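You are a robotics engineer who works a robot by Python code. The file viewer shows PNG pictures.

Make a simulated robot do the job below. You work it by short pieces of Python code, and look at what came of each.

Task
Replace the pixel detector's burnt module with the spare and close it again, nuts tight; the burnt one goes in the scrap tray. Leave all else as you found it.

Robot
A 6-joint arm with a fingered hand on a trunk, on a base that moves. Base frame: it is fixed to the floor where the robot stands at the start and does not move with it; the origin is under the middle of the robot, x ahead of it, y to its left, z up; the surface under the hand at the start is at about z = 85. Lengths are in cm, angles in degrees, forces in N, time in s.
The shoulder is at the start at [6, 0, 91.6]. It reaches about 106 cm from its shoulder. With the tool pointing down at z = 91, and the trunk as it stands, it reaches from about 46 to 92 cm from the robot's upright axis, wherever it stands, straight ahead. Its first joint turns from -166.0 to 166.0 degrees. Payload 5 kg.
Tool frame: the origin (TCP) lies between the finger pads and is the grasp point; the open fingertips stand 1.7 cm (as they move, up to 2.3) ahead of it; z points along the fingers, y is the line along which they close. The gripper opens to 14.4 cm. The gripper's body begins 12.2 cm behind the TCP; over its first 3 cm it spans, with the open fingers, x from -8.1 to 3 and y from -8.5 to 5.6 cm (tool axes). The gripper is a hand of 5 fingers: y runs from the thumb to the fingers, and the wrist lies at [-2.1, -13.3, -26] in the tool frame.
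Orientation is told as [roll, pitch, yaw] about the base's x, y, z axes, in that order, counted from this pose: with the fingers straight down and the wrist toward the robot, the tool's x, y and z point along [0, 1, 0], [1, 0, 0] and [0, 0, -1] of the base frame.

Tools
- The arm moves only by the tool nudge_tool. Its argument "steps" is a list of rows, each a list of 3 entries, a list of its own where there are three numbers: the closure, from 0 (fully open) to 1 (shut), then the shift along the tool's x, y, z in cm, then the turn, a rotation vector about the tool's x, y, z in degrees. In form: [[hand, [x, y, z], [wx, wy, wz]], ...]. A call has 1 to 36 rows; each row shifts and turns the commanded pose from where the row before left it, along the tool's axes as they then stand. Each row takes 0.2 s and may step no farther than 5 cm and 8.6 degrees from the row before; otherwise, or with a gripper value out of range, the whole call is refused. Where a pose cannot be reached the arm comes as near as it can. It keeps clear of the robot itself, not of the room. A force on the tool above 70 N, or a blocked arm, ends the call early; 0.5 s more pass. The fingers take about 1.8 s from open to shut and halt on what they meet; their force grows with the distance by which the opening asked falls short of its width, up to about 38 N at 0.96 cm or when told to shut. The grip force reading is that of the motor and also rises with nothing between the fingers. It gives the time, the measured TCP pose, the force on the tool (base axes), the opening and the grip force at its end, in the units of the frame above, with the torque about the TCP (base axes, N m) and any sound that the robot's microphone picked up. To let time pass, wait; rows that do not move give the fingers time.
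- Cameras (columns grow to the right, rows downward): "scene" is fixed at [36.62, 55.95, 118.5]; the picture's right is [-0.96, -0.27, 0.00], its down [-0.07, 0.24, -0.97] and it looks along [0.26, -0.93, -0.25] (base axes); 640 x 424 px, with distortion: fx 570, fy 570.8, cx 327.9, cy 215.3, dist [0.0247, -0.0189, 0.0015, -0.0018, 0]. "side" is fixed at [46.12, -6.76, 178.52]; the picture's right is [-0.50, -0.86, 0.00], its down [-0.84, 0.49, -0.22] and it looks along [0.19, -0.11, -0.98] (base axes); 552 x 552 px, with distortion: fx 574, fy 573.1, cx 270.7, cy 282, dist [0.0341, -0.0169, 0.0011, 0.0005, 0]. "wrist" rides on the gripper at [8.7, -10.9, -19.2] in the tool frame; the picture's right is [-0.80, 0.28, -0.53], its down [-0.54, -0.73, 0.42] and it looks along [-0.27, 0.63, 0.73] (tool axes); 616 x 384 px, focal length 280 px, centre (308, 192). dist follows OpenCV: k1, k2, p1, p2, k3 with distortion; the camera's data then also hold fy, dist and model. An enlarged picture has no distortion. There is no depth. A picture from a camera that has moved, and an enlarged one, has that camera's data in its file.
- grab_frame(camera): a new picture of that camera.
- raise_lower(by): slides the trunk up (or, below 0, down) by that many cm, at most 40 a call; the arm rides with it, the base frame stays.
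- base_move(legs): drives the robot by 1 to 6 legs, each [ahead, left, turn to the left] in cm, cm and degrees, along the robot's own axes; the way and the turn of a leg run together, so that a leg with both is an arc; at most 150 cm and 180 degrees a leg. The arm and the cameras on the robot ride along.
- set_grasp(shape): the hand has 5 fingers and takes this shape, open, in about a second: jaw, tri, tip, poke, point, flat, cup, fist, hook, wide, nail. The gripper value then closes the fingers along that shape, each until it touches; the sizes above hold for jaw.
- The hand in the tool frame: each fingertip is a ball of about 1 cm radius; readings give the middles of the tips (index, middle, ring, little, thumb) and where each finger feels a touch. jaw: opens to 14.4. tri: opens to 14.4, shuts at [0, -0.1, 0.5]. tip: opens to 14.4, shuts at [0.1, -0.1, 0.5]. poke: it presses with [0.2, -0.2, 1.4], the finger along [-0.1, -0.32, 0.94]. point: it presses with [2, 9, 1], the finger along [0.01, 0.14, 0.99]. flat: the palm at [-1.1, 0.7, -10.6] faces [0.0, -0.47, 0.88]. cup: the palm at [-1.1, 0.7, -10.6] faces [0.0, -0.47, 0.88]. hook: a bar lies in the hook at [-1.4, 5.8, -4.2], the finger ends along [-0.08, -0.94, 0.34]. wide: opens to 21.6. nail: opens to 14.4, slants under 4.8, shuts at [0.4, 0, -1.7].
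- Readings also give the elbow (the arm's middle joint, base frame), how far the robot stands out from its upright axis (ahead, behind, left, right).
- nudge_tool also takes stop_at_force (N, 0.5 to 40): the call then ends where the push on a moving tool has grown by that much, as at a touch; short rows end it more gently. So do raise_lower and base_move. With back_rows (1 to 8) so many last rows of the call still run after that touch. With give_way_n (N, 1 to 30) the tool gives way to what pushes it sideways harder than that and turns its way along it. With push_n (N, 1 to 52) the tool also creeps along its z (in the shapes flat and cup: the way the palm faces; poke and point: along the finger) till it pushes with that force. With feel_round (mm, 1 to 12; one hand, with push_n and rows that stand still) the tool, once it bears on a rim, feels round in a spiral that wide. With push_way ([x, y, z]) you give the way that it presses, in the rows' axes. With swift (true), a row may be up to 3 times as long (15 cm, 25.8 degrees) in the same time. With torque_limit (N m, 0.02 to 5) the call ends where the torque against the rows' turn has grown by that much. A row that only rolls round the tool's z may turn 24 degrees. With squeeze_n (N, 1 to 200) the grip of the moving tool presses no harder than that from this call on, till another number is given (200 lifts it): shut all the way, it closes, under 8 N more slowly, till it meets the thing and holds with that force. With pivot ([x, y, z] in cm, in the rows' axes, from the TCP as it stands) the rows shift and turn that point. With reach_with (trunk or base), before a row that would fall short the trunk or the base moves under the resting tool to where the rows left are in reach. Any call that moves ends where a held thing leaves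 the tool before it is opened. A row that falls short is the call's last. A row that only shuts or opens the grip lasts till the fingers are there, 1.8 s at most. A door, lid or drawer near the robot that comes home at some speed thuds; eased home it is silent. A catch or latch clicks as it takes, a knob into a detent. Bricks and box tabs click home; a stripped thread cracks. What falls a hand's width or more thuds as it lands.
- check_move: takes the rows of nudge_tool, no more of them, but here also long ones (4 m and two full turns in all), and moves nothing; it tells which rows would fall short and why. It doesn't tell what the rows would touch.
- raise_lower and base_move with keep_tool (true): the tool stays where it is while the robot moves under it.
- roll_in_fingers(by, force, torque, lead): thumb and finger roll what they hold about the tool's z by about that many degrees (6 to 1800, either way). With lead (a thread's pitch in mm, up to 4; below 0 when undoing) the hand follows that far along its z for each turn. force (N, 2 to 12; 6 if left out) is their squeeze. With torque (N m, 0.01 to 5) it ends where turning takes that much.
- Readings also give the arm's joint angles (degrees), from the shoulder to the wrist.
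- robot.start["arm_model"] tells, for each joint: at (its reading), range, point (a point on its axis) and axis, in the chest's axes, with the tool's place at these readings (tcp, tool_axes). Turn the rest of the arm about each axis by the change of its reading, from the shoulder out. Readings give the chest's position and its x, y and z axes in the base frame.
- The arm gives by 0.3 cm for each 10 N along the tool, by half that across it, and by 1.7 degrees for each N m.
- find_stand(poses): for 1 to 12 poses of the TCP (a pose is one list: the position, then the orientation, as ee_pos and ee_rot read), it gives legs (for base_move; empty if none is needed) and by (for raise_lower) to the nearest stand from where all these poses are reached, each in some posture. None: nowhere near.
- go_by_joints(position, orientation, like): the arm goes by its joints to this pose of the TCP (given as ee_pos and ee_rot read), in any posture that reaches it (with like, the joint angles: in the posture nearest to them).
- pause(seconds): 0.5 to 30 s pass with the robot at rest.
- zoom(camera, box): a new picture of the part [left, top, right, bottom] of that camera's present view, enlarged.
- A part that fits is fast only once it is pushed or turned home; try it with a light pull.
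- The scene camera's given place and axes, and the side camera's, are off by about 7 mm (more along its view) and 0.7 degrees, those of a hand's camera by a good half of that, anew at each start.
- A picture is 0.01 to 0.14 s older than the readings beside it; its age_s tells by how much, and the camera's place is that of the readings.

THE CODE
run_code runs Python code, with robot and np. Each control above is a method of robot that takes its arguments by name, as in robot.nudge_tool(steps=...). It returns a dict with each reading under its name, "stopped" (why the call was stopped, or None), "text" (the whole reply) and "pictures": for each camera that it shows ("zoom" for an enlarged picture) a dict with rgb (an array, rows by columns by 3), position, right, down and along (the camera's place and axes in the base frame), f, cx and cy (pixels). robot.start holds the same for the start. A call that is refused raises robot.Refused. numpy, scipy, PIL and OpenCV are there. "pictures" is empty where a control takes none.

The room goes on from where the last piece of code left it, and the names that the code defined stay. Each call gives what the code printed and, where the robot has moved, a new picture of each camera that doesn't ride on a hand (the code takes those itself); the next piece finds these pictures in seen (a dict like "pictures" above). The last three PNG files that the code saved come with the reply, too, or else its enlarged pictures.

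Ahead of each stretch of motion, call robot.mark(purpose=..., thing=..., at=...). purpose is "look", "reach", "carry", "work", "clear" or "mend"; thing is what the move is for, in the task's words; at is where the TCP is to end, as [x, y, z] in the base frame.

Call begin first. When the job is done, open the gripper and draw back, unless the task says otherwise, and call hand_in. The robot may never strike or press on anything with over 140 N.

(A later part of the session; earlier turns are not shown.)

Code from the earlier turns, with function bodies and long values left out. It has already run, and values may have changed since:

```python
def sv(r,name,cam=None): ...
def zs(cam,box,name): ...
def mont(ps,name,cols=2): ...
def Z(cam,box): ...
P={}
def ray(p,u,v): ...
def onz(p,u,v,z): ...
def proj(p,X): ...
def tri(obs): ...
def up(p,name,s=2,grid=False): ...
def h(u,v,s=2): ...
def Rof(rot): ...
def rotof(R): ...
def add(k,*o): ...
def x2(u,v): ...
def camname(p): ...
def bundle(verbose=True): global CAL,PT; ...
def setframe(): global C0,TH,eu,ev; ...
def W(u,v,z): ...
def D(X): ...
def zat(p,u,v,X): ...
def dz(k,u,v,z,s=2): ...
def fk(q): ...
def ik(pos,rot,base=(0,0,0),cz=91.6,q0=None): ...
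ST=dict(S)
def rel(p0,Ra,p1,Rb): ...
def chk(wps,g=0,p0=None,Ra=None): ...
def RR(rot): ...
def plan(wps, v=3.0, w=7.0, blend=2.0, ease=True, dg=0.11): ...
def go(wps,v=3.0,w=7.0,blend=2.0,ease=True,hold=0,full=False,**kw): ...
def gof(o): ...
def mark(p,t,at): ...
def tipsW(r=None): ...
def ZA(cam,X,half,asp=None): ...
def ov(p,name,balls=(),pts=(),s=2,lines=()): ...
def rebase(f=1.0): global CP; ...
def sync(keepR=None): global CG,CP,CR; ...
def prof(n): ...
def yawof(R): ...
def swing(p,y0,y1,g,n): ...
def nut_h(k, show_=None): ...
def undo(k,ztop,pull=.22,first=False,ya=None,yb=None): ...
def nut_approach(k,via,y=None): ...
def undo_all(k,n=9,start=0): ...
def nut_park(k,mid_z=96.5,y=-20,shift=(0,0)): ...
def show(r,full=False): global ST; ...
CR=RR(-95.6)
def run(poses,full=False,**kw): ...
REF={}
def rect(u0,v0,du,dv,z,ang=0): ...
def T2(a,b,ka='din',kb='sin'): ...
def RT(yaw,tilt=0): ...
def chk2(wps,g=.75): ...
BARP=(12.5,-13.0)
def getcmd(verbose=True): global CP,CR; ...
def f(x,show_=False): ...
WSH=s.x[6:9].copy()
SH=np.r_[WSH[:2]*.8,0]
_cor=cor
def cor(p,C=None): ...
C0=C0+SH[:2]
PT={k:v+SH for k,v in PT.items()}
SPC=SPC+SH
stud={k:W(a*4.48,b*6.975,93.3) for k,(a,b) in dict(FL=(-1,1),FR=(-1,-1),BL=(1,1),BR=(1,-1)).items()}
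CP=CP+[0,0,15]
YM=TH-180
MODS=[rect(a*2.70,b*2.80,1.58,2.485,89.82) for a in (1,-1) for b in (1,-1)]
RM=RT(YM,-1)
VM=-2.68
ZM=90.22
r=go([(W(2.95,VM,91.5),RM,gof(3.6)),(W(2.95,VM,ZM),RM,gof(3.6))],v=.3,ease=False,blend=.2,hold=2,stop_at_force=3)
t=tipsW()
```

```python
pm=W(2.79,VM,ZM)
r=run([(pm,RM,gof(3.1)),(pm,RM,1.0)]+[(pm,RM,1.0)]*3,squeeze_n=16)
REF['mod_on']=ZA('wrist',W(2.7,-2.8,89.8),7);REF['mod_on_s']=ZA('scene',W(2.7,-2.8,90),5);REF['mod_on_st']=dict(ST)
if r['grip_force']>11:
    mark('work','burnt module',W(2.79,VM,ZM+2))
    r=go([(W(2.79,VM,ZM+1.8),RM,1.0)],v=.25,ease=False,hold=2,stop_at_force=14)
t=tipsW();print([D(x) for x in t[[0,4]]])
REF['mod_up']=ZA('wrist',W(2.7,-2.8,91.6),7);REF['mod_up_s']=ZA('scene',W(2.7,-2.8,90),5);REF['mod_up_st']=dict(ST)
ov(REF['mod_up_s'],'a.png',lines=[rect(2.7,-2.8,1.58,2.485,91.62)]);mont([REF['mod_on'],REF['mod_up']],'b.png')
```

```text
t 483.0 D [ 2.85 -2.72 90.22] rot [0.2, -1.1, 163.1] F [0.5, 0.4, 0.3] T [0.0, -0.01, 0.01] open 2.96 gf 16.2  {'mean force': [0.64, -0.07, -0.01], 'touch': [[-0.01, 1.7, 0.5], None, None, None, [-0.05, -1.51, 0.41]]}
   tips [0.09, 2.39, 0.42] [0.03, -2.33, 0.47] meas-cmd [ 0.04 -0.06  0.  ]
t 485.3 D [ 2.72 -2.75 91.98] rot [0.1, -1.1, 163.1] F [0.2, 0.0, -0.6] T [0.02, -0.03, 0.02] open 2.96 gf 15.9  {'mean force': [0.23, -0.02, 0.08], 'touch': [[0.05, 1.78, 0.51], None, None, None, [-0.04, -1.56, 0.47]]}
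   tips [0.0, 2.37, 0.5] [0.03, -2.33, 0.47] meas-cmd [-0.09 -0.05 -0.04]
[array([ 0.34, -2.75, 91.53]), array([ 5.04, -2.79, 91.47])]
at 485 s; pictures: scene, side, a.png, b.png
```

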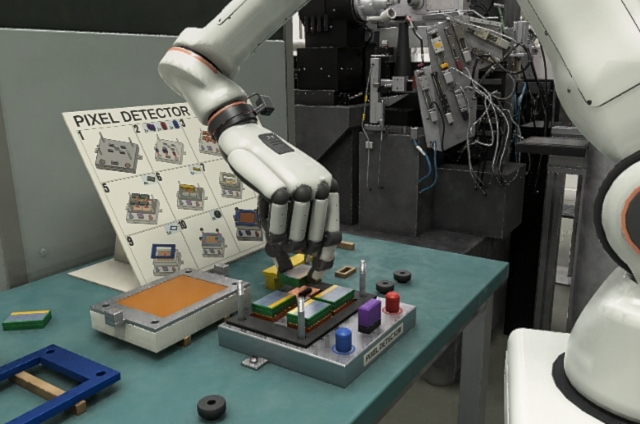

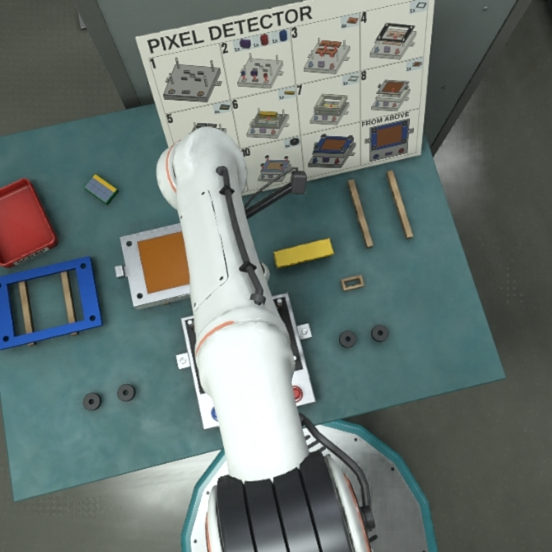

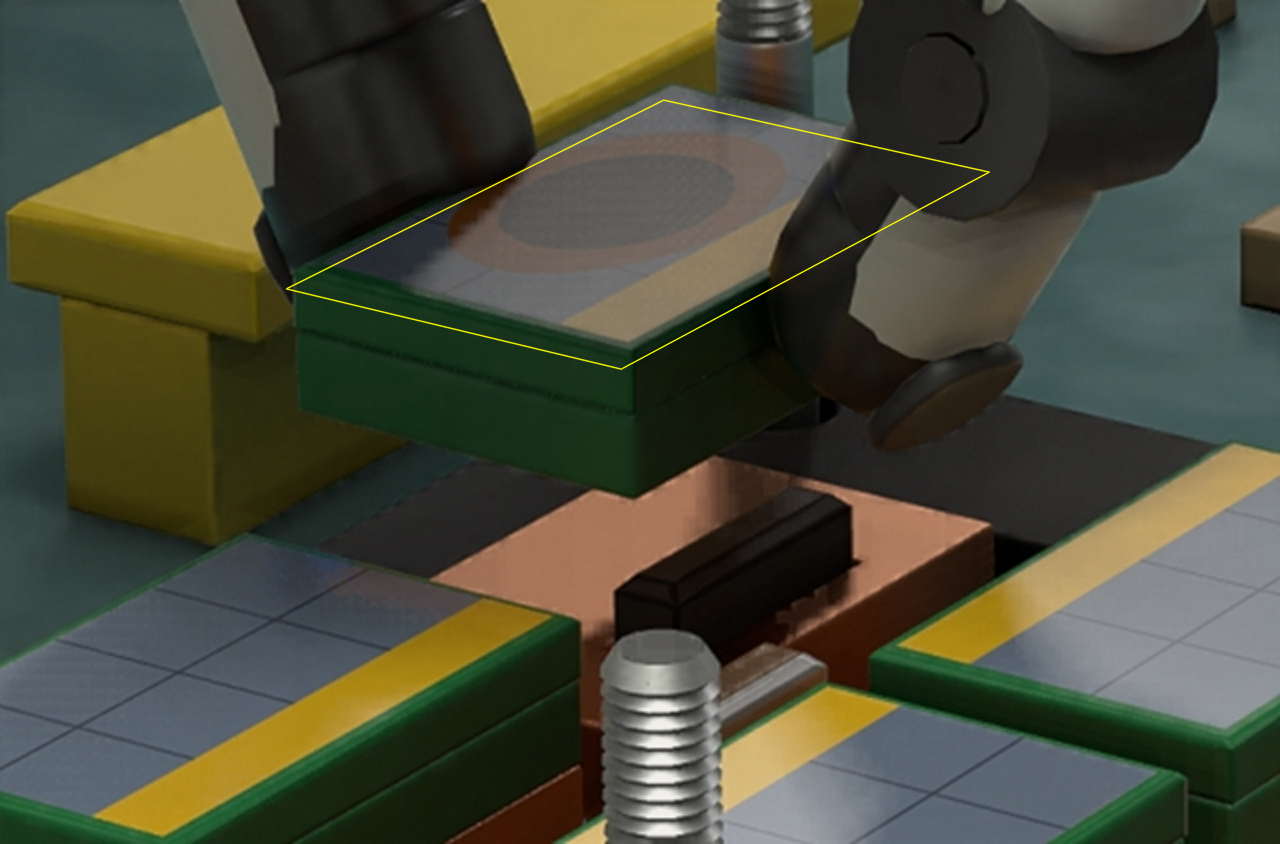

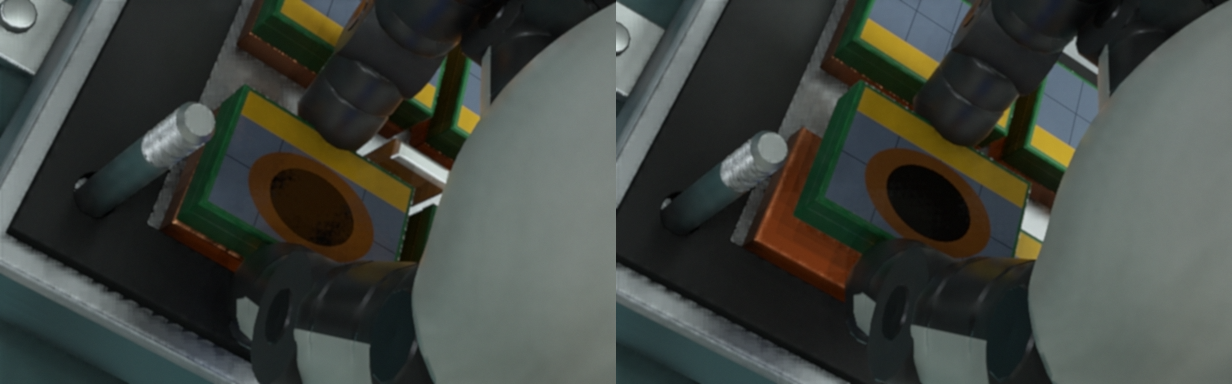

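```python
TR=np.array([95.3,15.0])
mark('carry','burnt module',[*TR,87])
go([(W(2.8,VM,97.5),RM,1),(W(15,13,98),-125,1),([*TR-[2,0],97],-45,1),([*TR,91.5],-33,1)],v=2.8,w=8,blend=3)
P['w14']=ZA('wrist',np.r_[TR,87],14);ov(P['w14'],'a.png',lines=[[np.array([*a,88.]) for a in [(101.4,10.1),(89.3,10.35),(89.9,19.6),(101.9,19.4),(101.4,10.1)]]])
P['din3']=ZA('side',W(0,0,89.5),8);ov(P['din3'],'b.png',lines=MODS)
P['sin3']=ZA('scene',W(2,-2,89),5);ov(P['sin3'],'c.png')
```

```text
t 491.1 D [28.81 32.5  91.26] rot [-0.1, -0.3, -33.0] F [-0.3, 0.0, -0.5] T [0.01, -0.05, 0.03] open 3.0 gf 15.9  {'touch': [[0.12, 1.67, 0.48], None, None, None, [0.03, -1.5, 0.41]]}
   tips [0.12, 2.42, 0.5] [0.03, -2.33, 0.47] meas-cmd [-0.04 -0.07 -0.24]
at 491 s; pictures: scene, side, a.png, b.png, c.png
```

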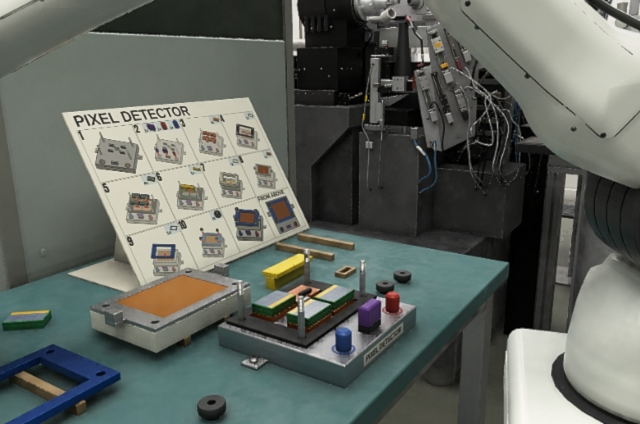

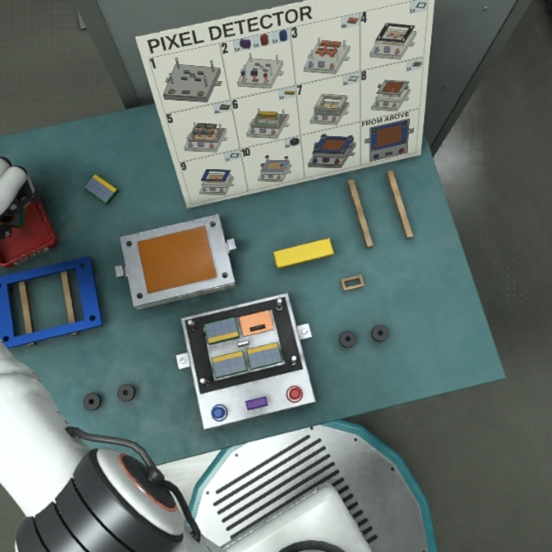

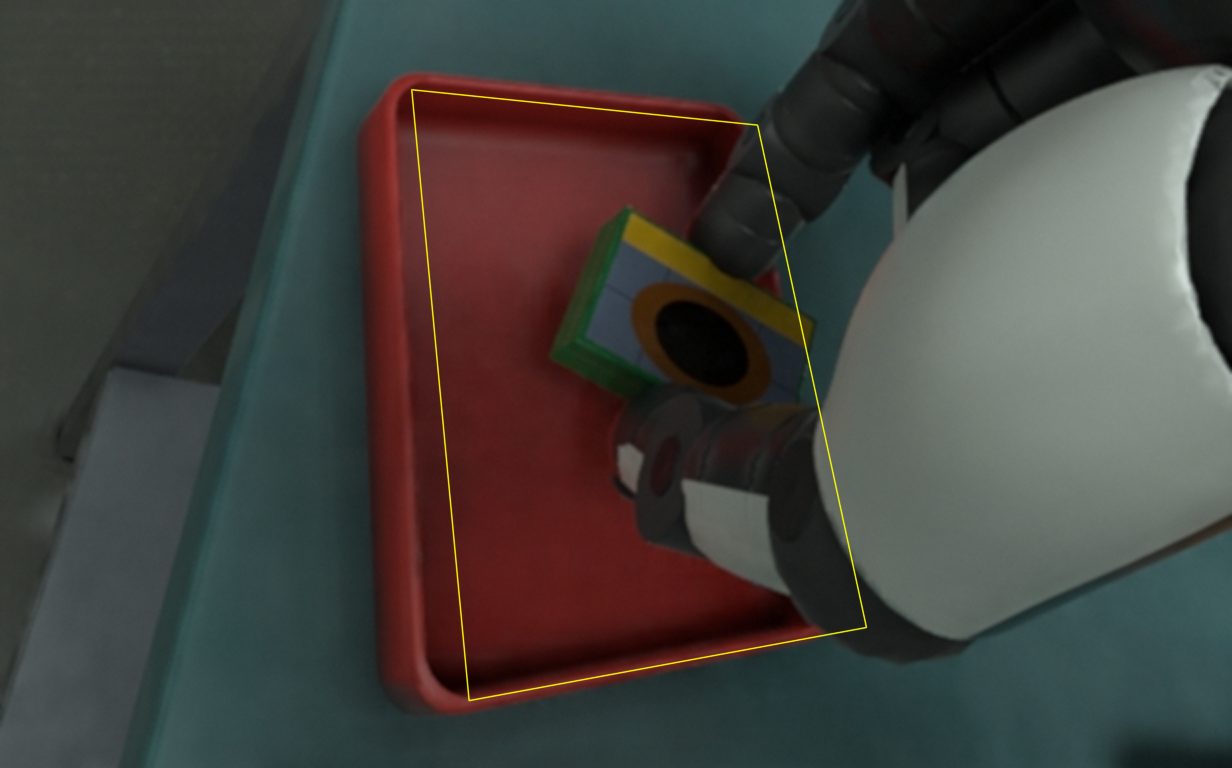

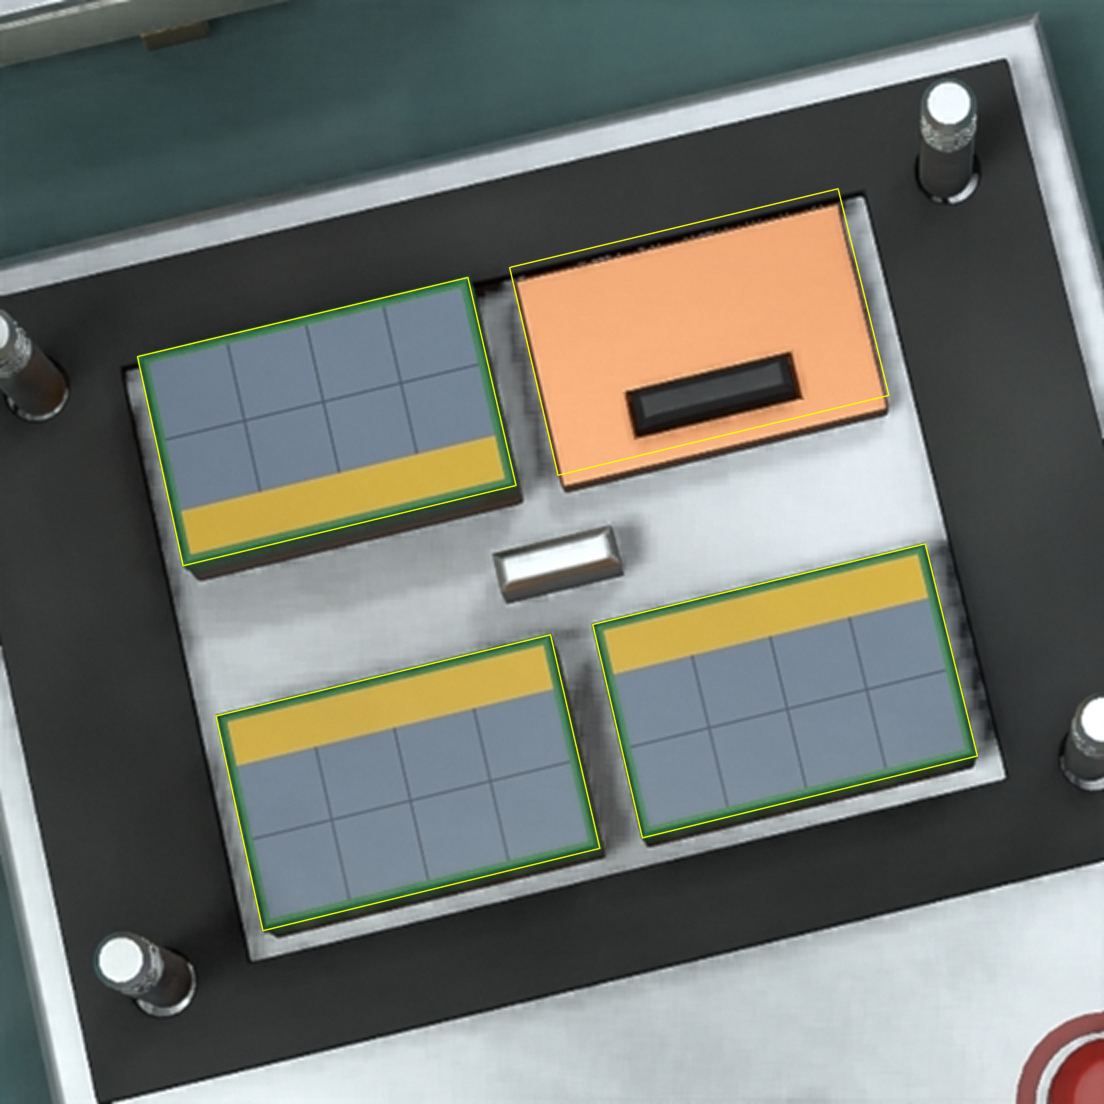

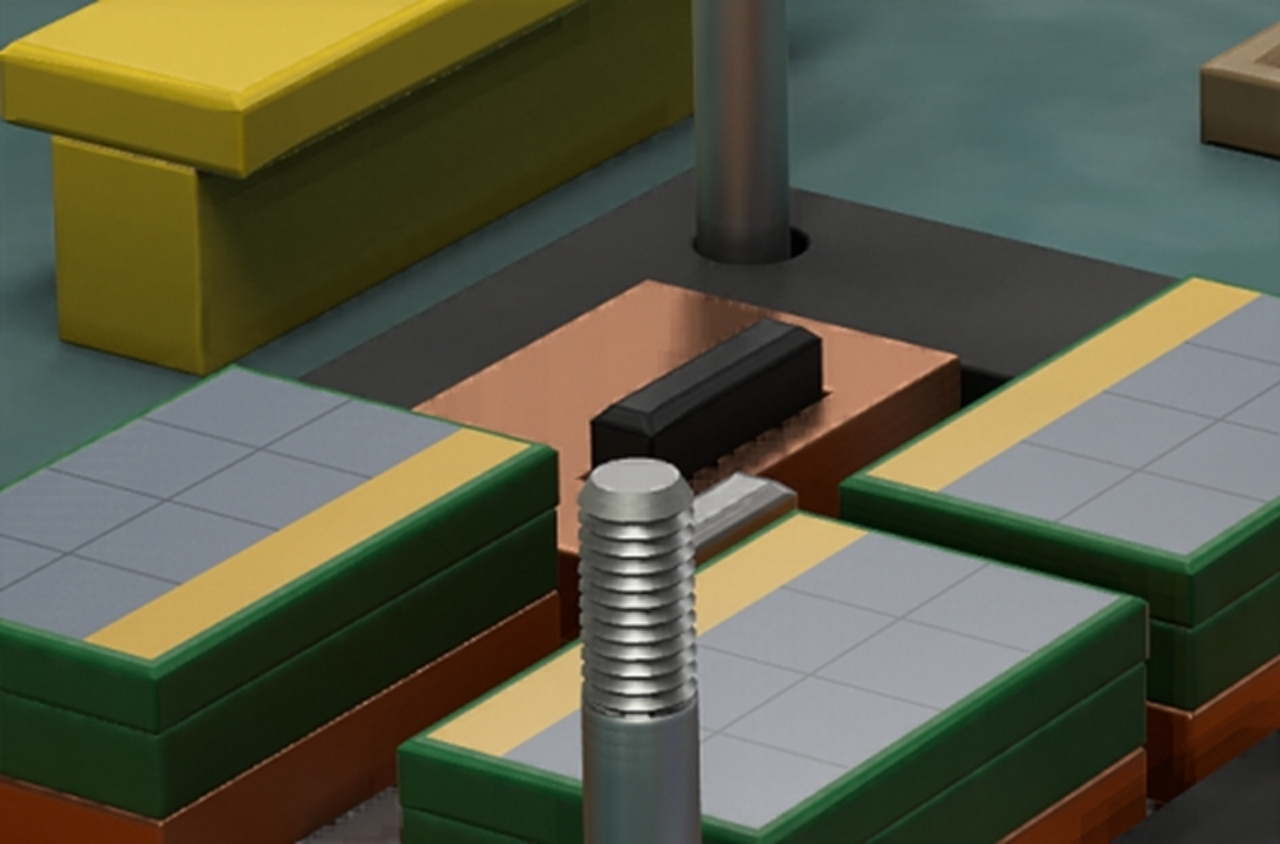

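```python
TR=np.array([95.6,15.3])
go([([*TR,89.5],-33,1),([*TR,87.9],-33,1)],v=1.2,ease=False,blend=.5)
r=go([([*TR,86.6],-33,1)],v=.3,ease=False,stop_at_force=2)
print(CP)
ov(ZA('wrist',np.r_[TR,86.5],10),'a.png')
P['dsp']=ZA('side',SPC,4.5);P['ssp']=ZA('scene',SPC+[0,0,-.3],3.6)
def rectW(c,yaw,du,dv):
    c=np.array(c);a=np.array([np.cos(np.radians(yaw)),np.sin(np.radians(yaw)),0]);b=np.array([-a[1],a[0],0]);return [c+i*du*a+j*dv*b for i,j in [(1,1),(1,-1),(-1,-1),(-1,1),(1,1)]]
YS=-65.9
ov(P['dsp'],'b.png',lines=[rectW(SPC,YS,1.58,2.485)]);ov(P['ssp'],'c.png',lines=[rectW(SPC,YS,1.58,2.485),rectW(SPC-[0,0,1.15],YS,1.56,2.465)])
```

```text
t 492.1 D [29.13 32.81 87.82] rot [-0.1, -0.2, -33.1] F [0.3, 0.0, 0.0] T [-0.03, -0.02, 0.0] open 3.0 gf 15.6  {'touch': [[0.14, 1.65, 0.57], None, None, None, [0.07, -1.57, 0.4]]}
   tips [0.12, 2.42, 0.5] [0.03, -2.33, 0.47] meas-cmd [ 0.06 -0.17 -0.08]
   (commanded pose taken from the reading)
t 493.6 D [29.07 33.01 87.14] rot [0.0, -0.2, -33.1] F [-0.2, 0.3, 1.3] T [0.01, 0.0, -0.01] open 3.02 gf 16.3 STOP stopped in row 5: the force on the tool changed by as much as was aske {'touch': [[0.12, 1.74, 0.53], None, None, None, [0.13, -1.63, 0.54]]}
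   tips [0.12, 2.42, 0.5] [0.03, -2.33, 0.47] meas-cmd [0. 0. 0.]
[95.61 15.29 87.14]
at 494 s; pictures: scene, side, a.png, b.png, c.png
```

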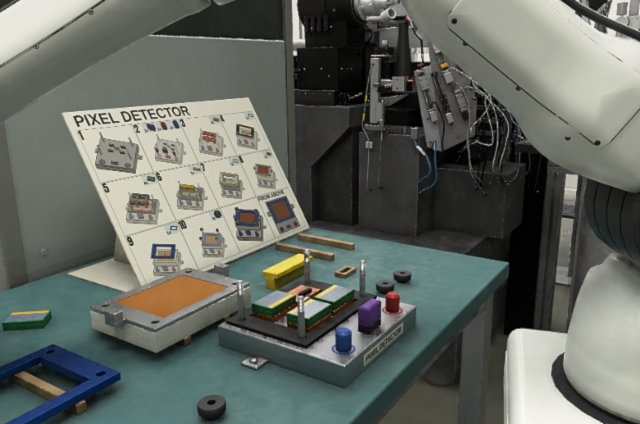

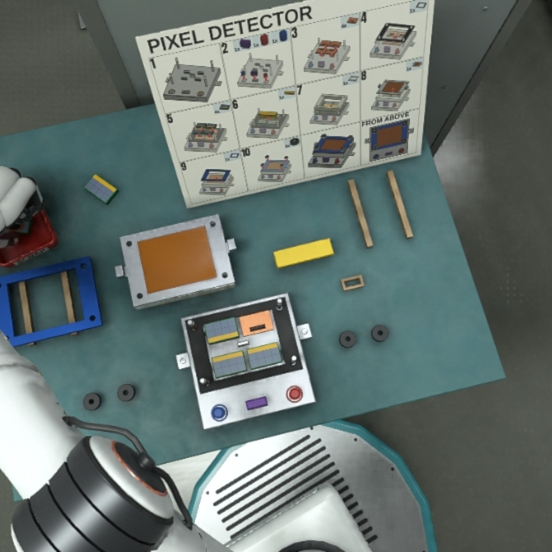

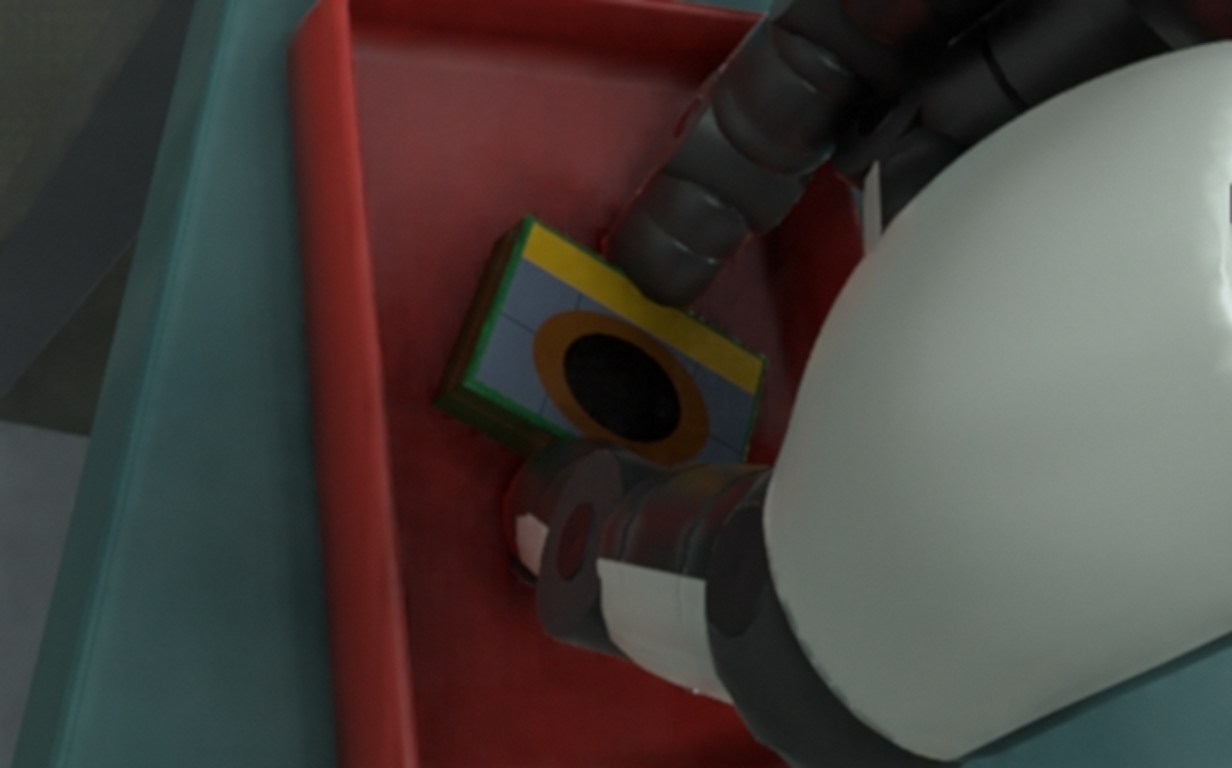

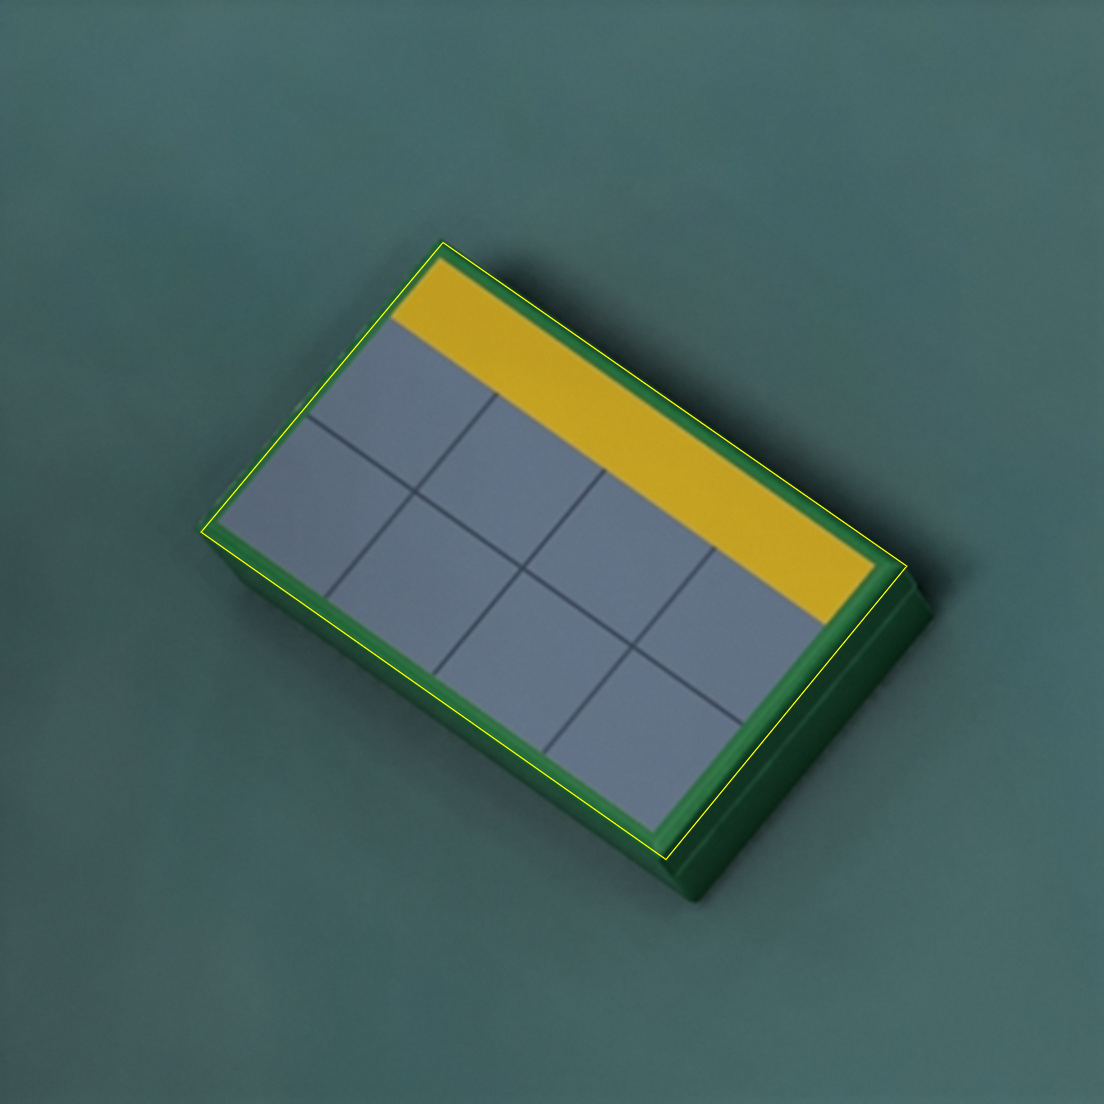

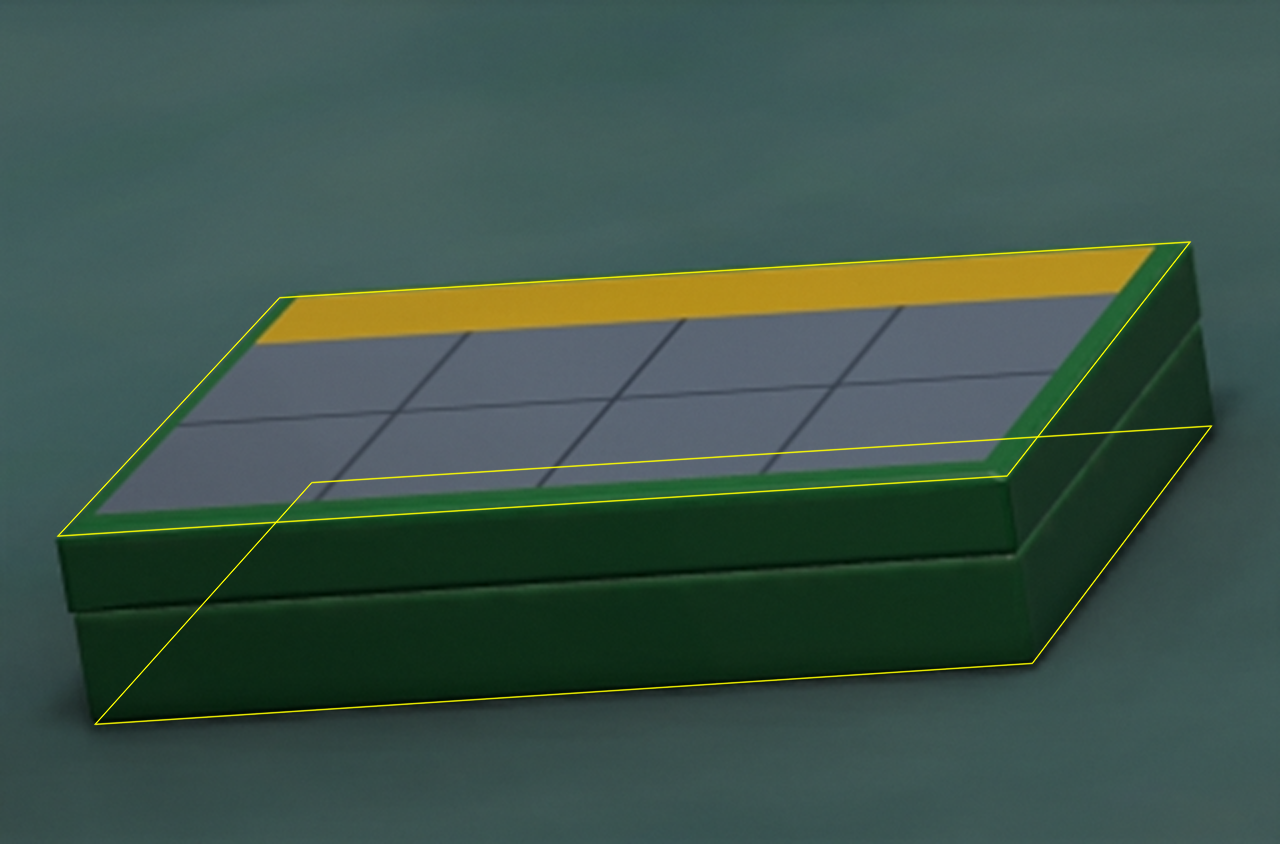

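```python
mark('clear','burnt module',[*TR,92])
run([(CP,CR,gof(4.2))])
RS=RT(YS,-1); SPG=SPC-0.09*RR(YS)[:,1]
mark('reach','spare module',[*SPG[:2],86.8])
go([([*TR,92],-34,gof(4.2)),([*SPG[:2]+[0,1.5],91.5],RT(YS+4,-1),gof(4.2)),([*SPG[:2],88.1],RS,gof(4.2))],v=2.2,blend=2,hold=1)
t=tipsW();print(t[[0,4]])
P['w15']=ZA('wrist',SPC,8);ov(P['w15'],'a.png',t[[0,4]],lines=[rectW(SPC,YS,1.58,2.485)])
P['s15']=ZA('scene',SPC+[0,0,1],4.5);ov(P['s15'],'b.png',t[[0,4]],lines=[rectW(SPC,YS,1.58,2.485)])
```

```text
t 494.7 D [28.94 33.03 87.21] rot [-0.1, -0.2, -33.1] F [0.2, -0.3, 1.3] T [0.0, -0.01, 0.0] open 4.11 gf 0.0  {'mean force': [0.1, -0.03, 0.82], 'touch': [None, None, None, None, [0.49, -3.49, 1.67]]}
   tips [0.11, 3.08, 0.57] [-0.01, -2.98, 0.35] meas-cmd [-0.07  0.1   0.07]
t 497.7 D [32.25 18.02 88.02] rot [-0.2, -0.8, -65.9] F [-0.4, -0.7, 0.4] T [0.03, -0.04, -0.01] open 4.44 gf 0.1  {}
   tips [0.14, 3.06, 0.54] [-0.01, -3.17, 0.5] meas-cmd [ 0.04  0.08 -0.08]
[[95.75 -2.67 87.52]
 [93.07  2.95 87.48]]
at 498 s; pictures: scene, side, a.png, b.png
```

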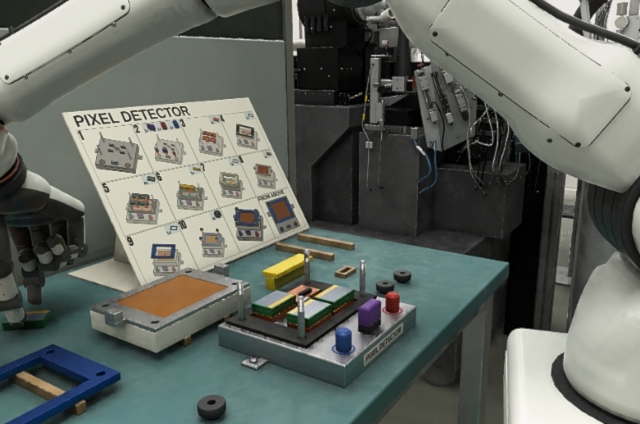

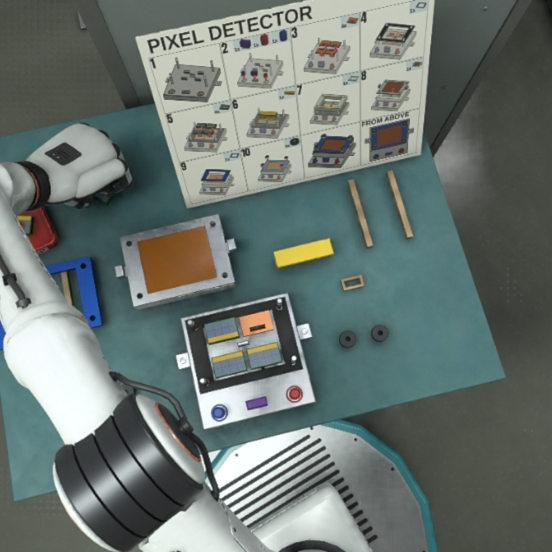

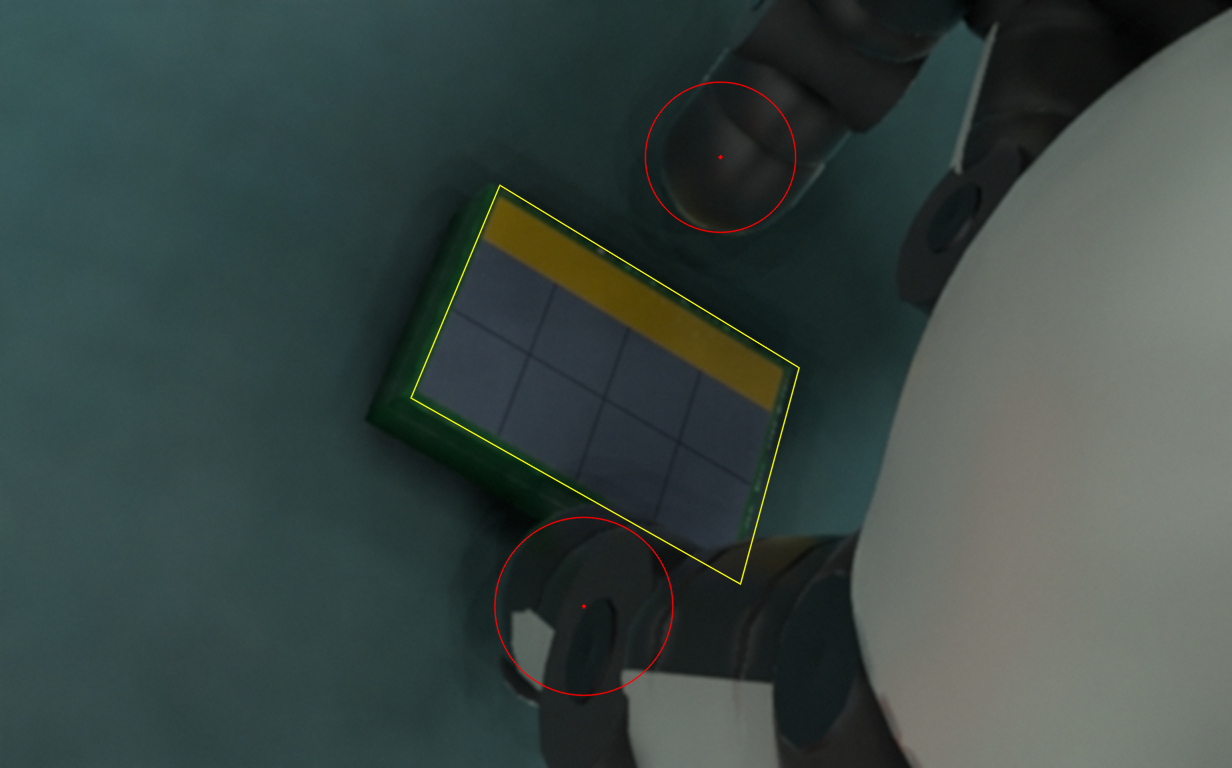

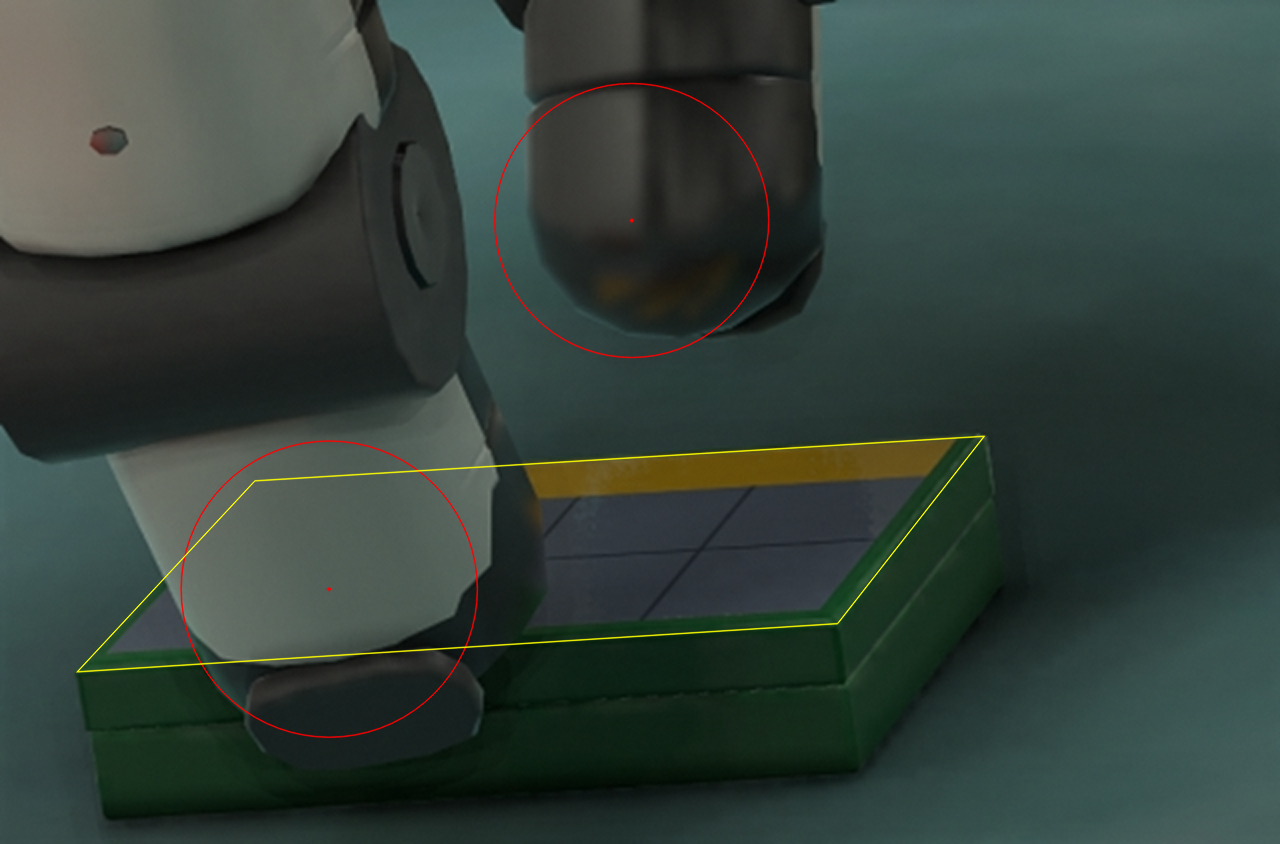

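```python
RS=RT(YS,0.3); SPG=SPC-0.1*RR(YS)[:,1]+.08*RR(YS)[:,0]
go([([*SPG[:2],87.4],RS,gof(3.9))],v=.7,ease=False)
r=go([([*SPG[:2],86.55],RS,gof(3.9))],v=.25,ease=False,stop_at_force=2.5)
print(CP,rotof(CR),rotof(RS))
r=run([(CP,CR,1.0)]*4,squeeze_n=12)
t=tipsW();print(t[[0,4]],r['ee_pos'])
P['w16']=ZA('wrist',SPC,7);ov(P['w16'],'a.png',t[[0,4]],lines=[rectW(SPC,YS,1.58,2.485)])
P['s16']=ZA('scene',SPC+[0,0,.5],4.5);ov(P['s16'],'b.png',t[[0,4]],lines=[rectW(SPC,YS,1.58,2.485)])
```

```text
t 498.6 D [32.21 18.03 87.27] rot [-0.2, 0.3, -65.8] F [0.1, -0.3, -0.1] T [-0.01, -0.03, 0.0] open 3.91 gf 0.1  {}
   tips [0.07, 2.74, 0.55] [-0.01, -2.74, 0.24] meas-cmd [-0.06  0.06 -0.13]
   (commanded pose taken from the reading)
t 500.0 D [32.36 18.06 86.79] rot [-0.1, 0.3, -65.8] F [0.3, -0.1, 0.1] T [-0.03, -0.02, 0.0] open 3.72 gf 0.1 STOP stopped in row 4: the force on the tool changed by as much as was aske {'touch': [[0.5, 3.37, 1.84], None, None, None, None]}
   tips [0.04, 3.03, 0.6] [-0.05, -2.94, 0.4] meas-cmd [0. 0. 0.]
[94.4   0.03 86.83] [ -0.01   0.3  -65.96] [  0.    0.3 -65.9]
t 501.9 D [32.34 18.07 86.81] rot [0.1, 0.5, -65.9] F [0.4, -0.4, 1.3] T [0.04, 0.02, -0.08] open 2.67 gf 12.4  {'mean force': [-0.17, -0.05, 1.03], 'touch': [[-0.03, 1.41, 0.61], None, None, None, [-0.03, -1.78, 0.67]]}
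   tips [0.17, 2.08, 0.63] [0.04, -2.55, 0.44] meas-cmd [ 0.07  0.06 -0.02]
[[95.47 -1.73 86.16]
 [93.46  2.44 86.39]] [94.47, 0.09, 86.81]
at 502 s; pictures: scene, side, a.png, b.png
```

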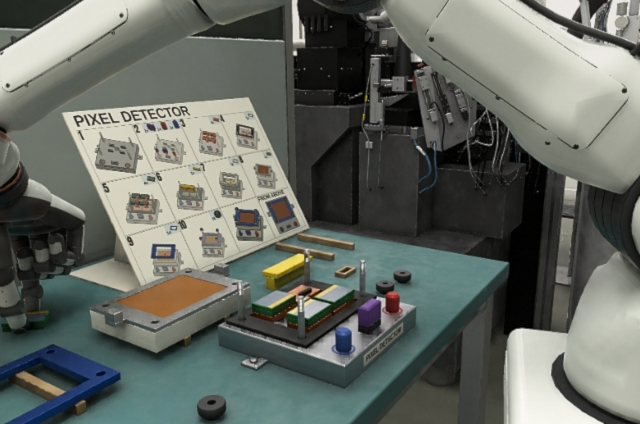

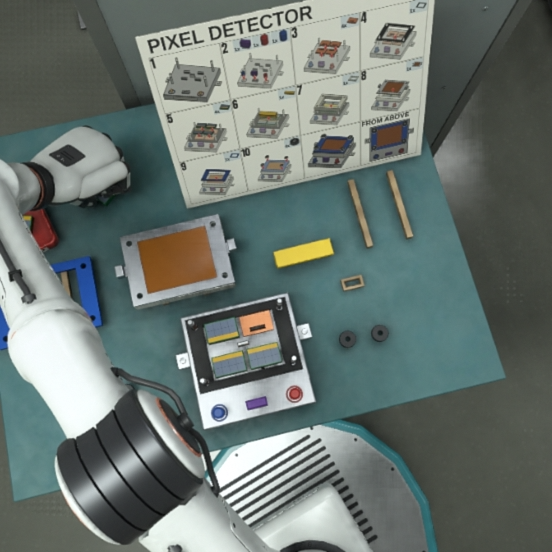

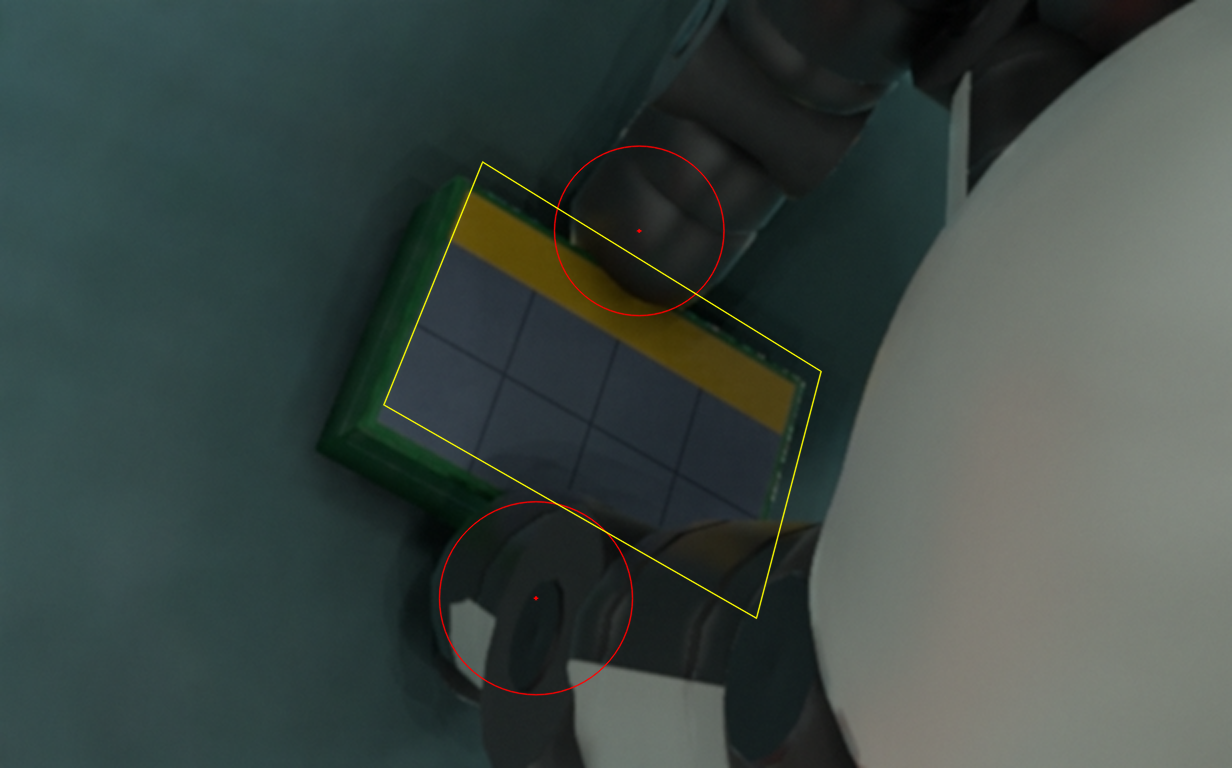

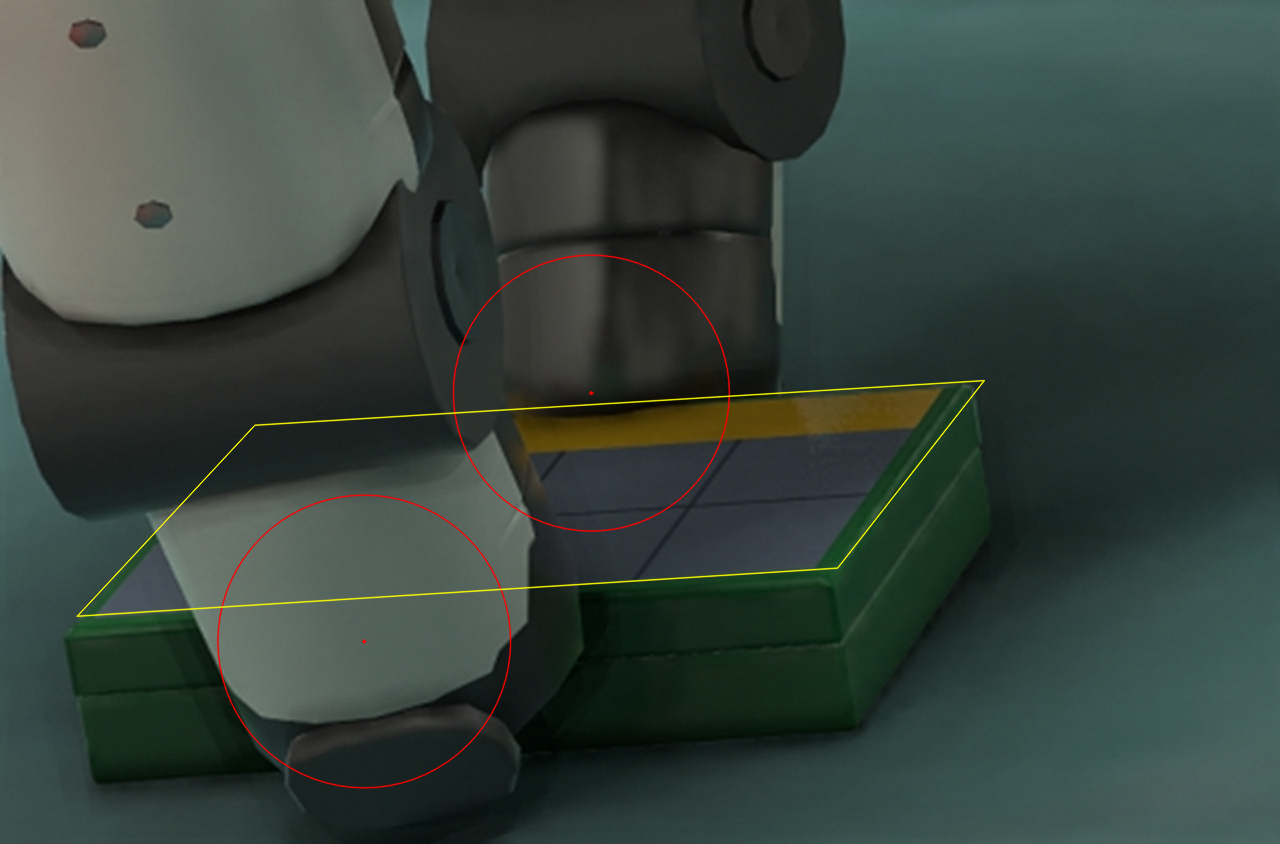

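```python
mark('carry','spare module',W(2.8,-2.7,90.35))
r=go([(CP+[0,0,2.0],CR,1)],v=.6,hold=3)
t=tipsW()
P['w17']=ZA('wrist',SPC+[0,0,2],7);ov(P['w17'],'a.png',t[[0,4]])
P['s17']=ZA('scene',SPC+[0,0,2],4.5);ov(P['s17'],'b.png',t[[0,4]],lines=[rectW(SPC+[-.08,.18,2],YS,1.58,2.485)])
```

```text
t 503.9 D [32.25 17.88 88.77] rot [-0.1, 0.3, -65.8] F [-0.2, 0.0, -0.7] T [0.0, 0.01, -0.02] open 2.05 gf 12.5  {'mean force': [-0.01, -0.07, -0.39], 'touch': [[0.0, 0.79, 0.7], None, None, None, [-0.82, -2.14, 1.49]]}
   tips [0.14, 1.48, 0.38] [-0.09, -1.96, 0.26] meas-cmd [-0.09 -0.06 -0.09]
at 504 s; pictures: scene, side, a.png, b.png
```

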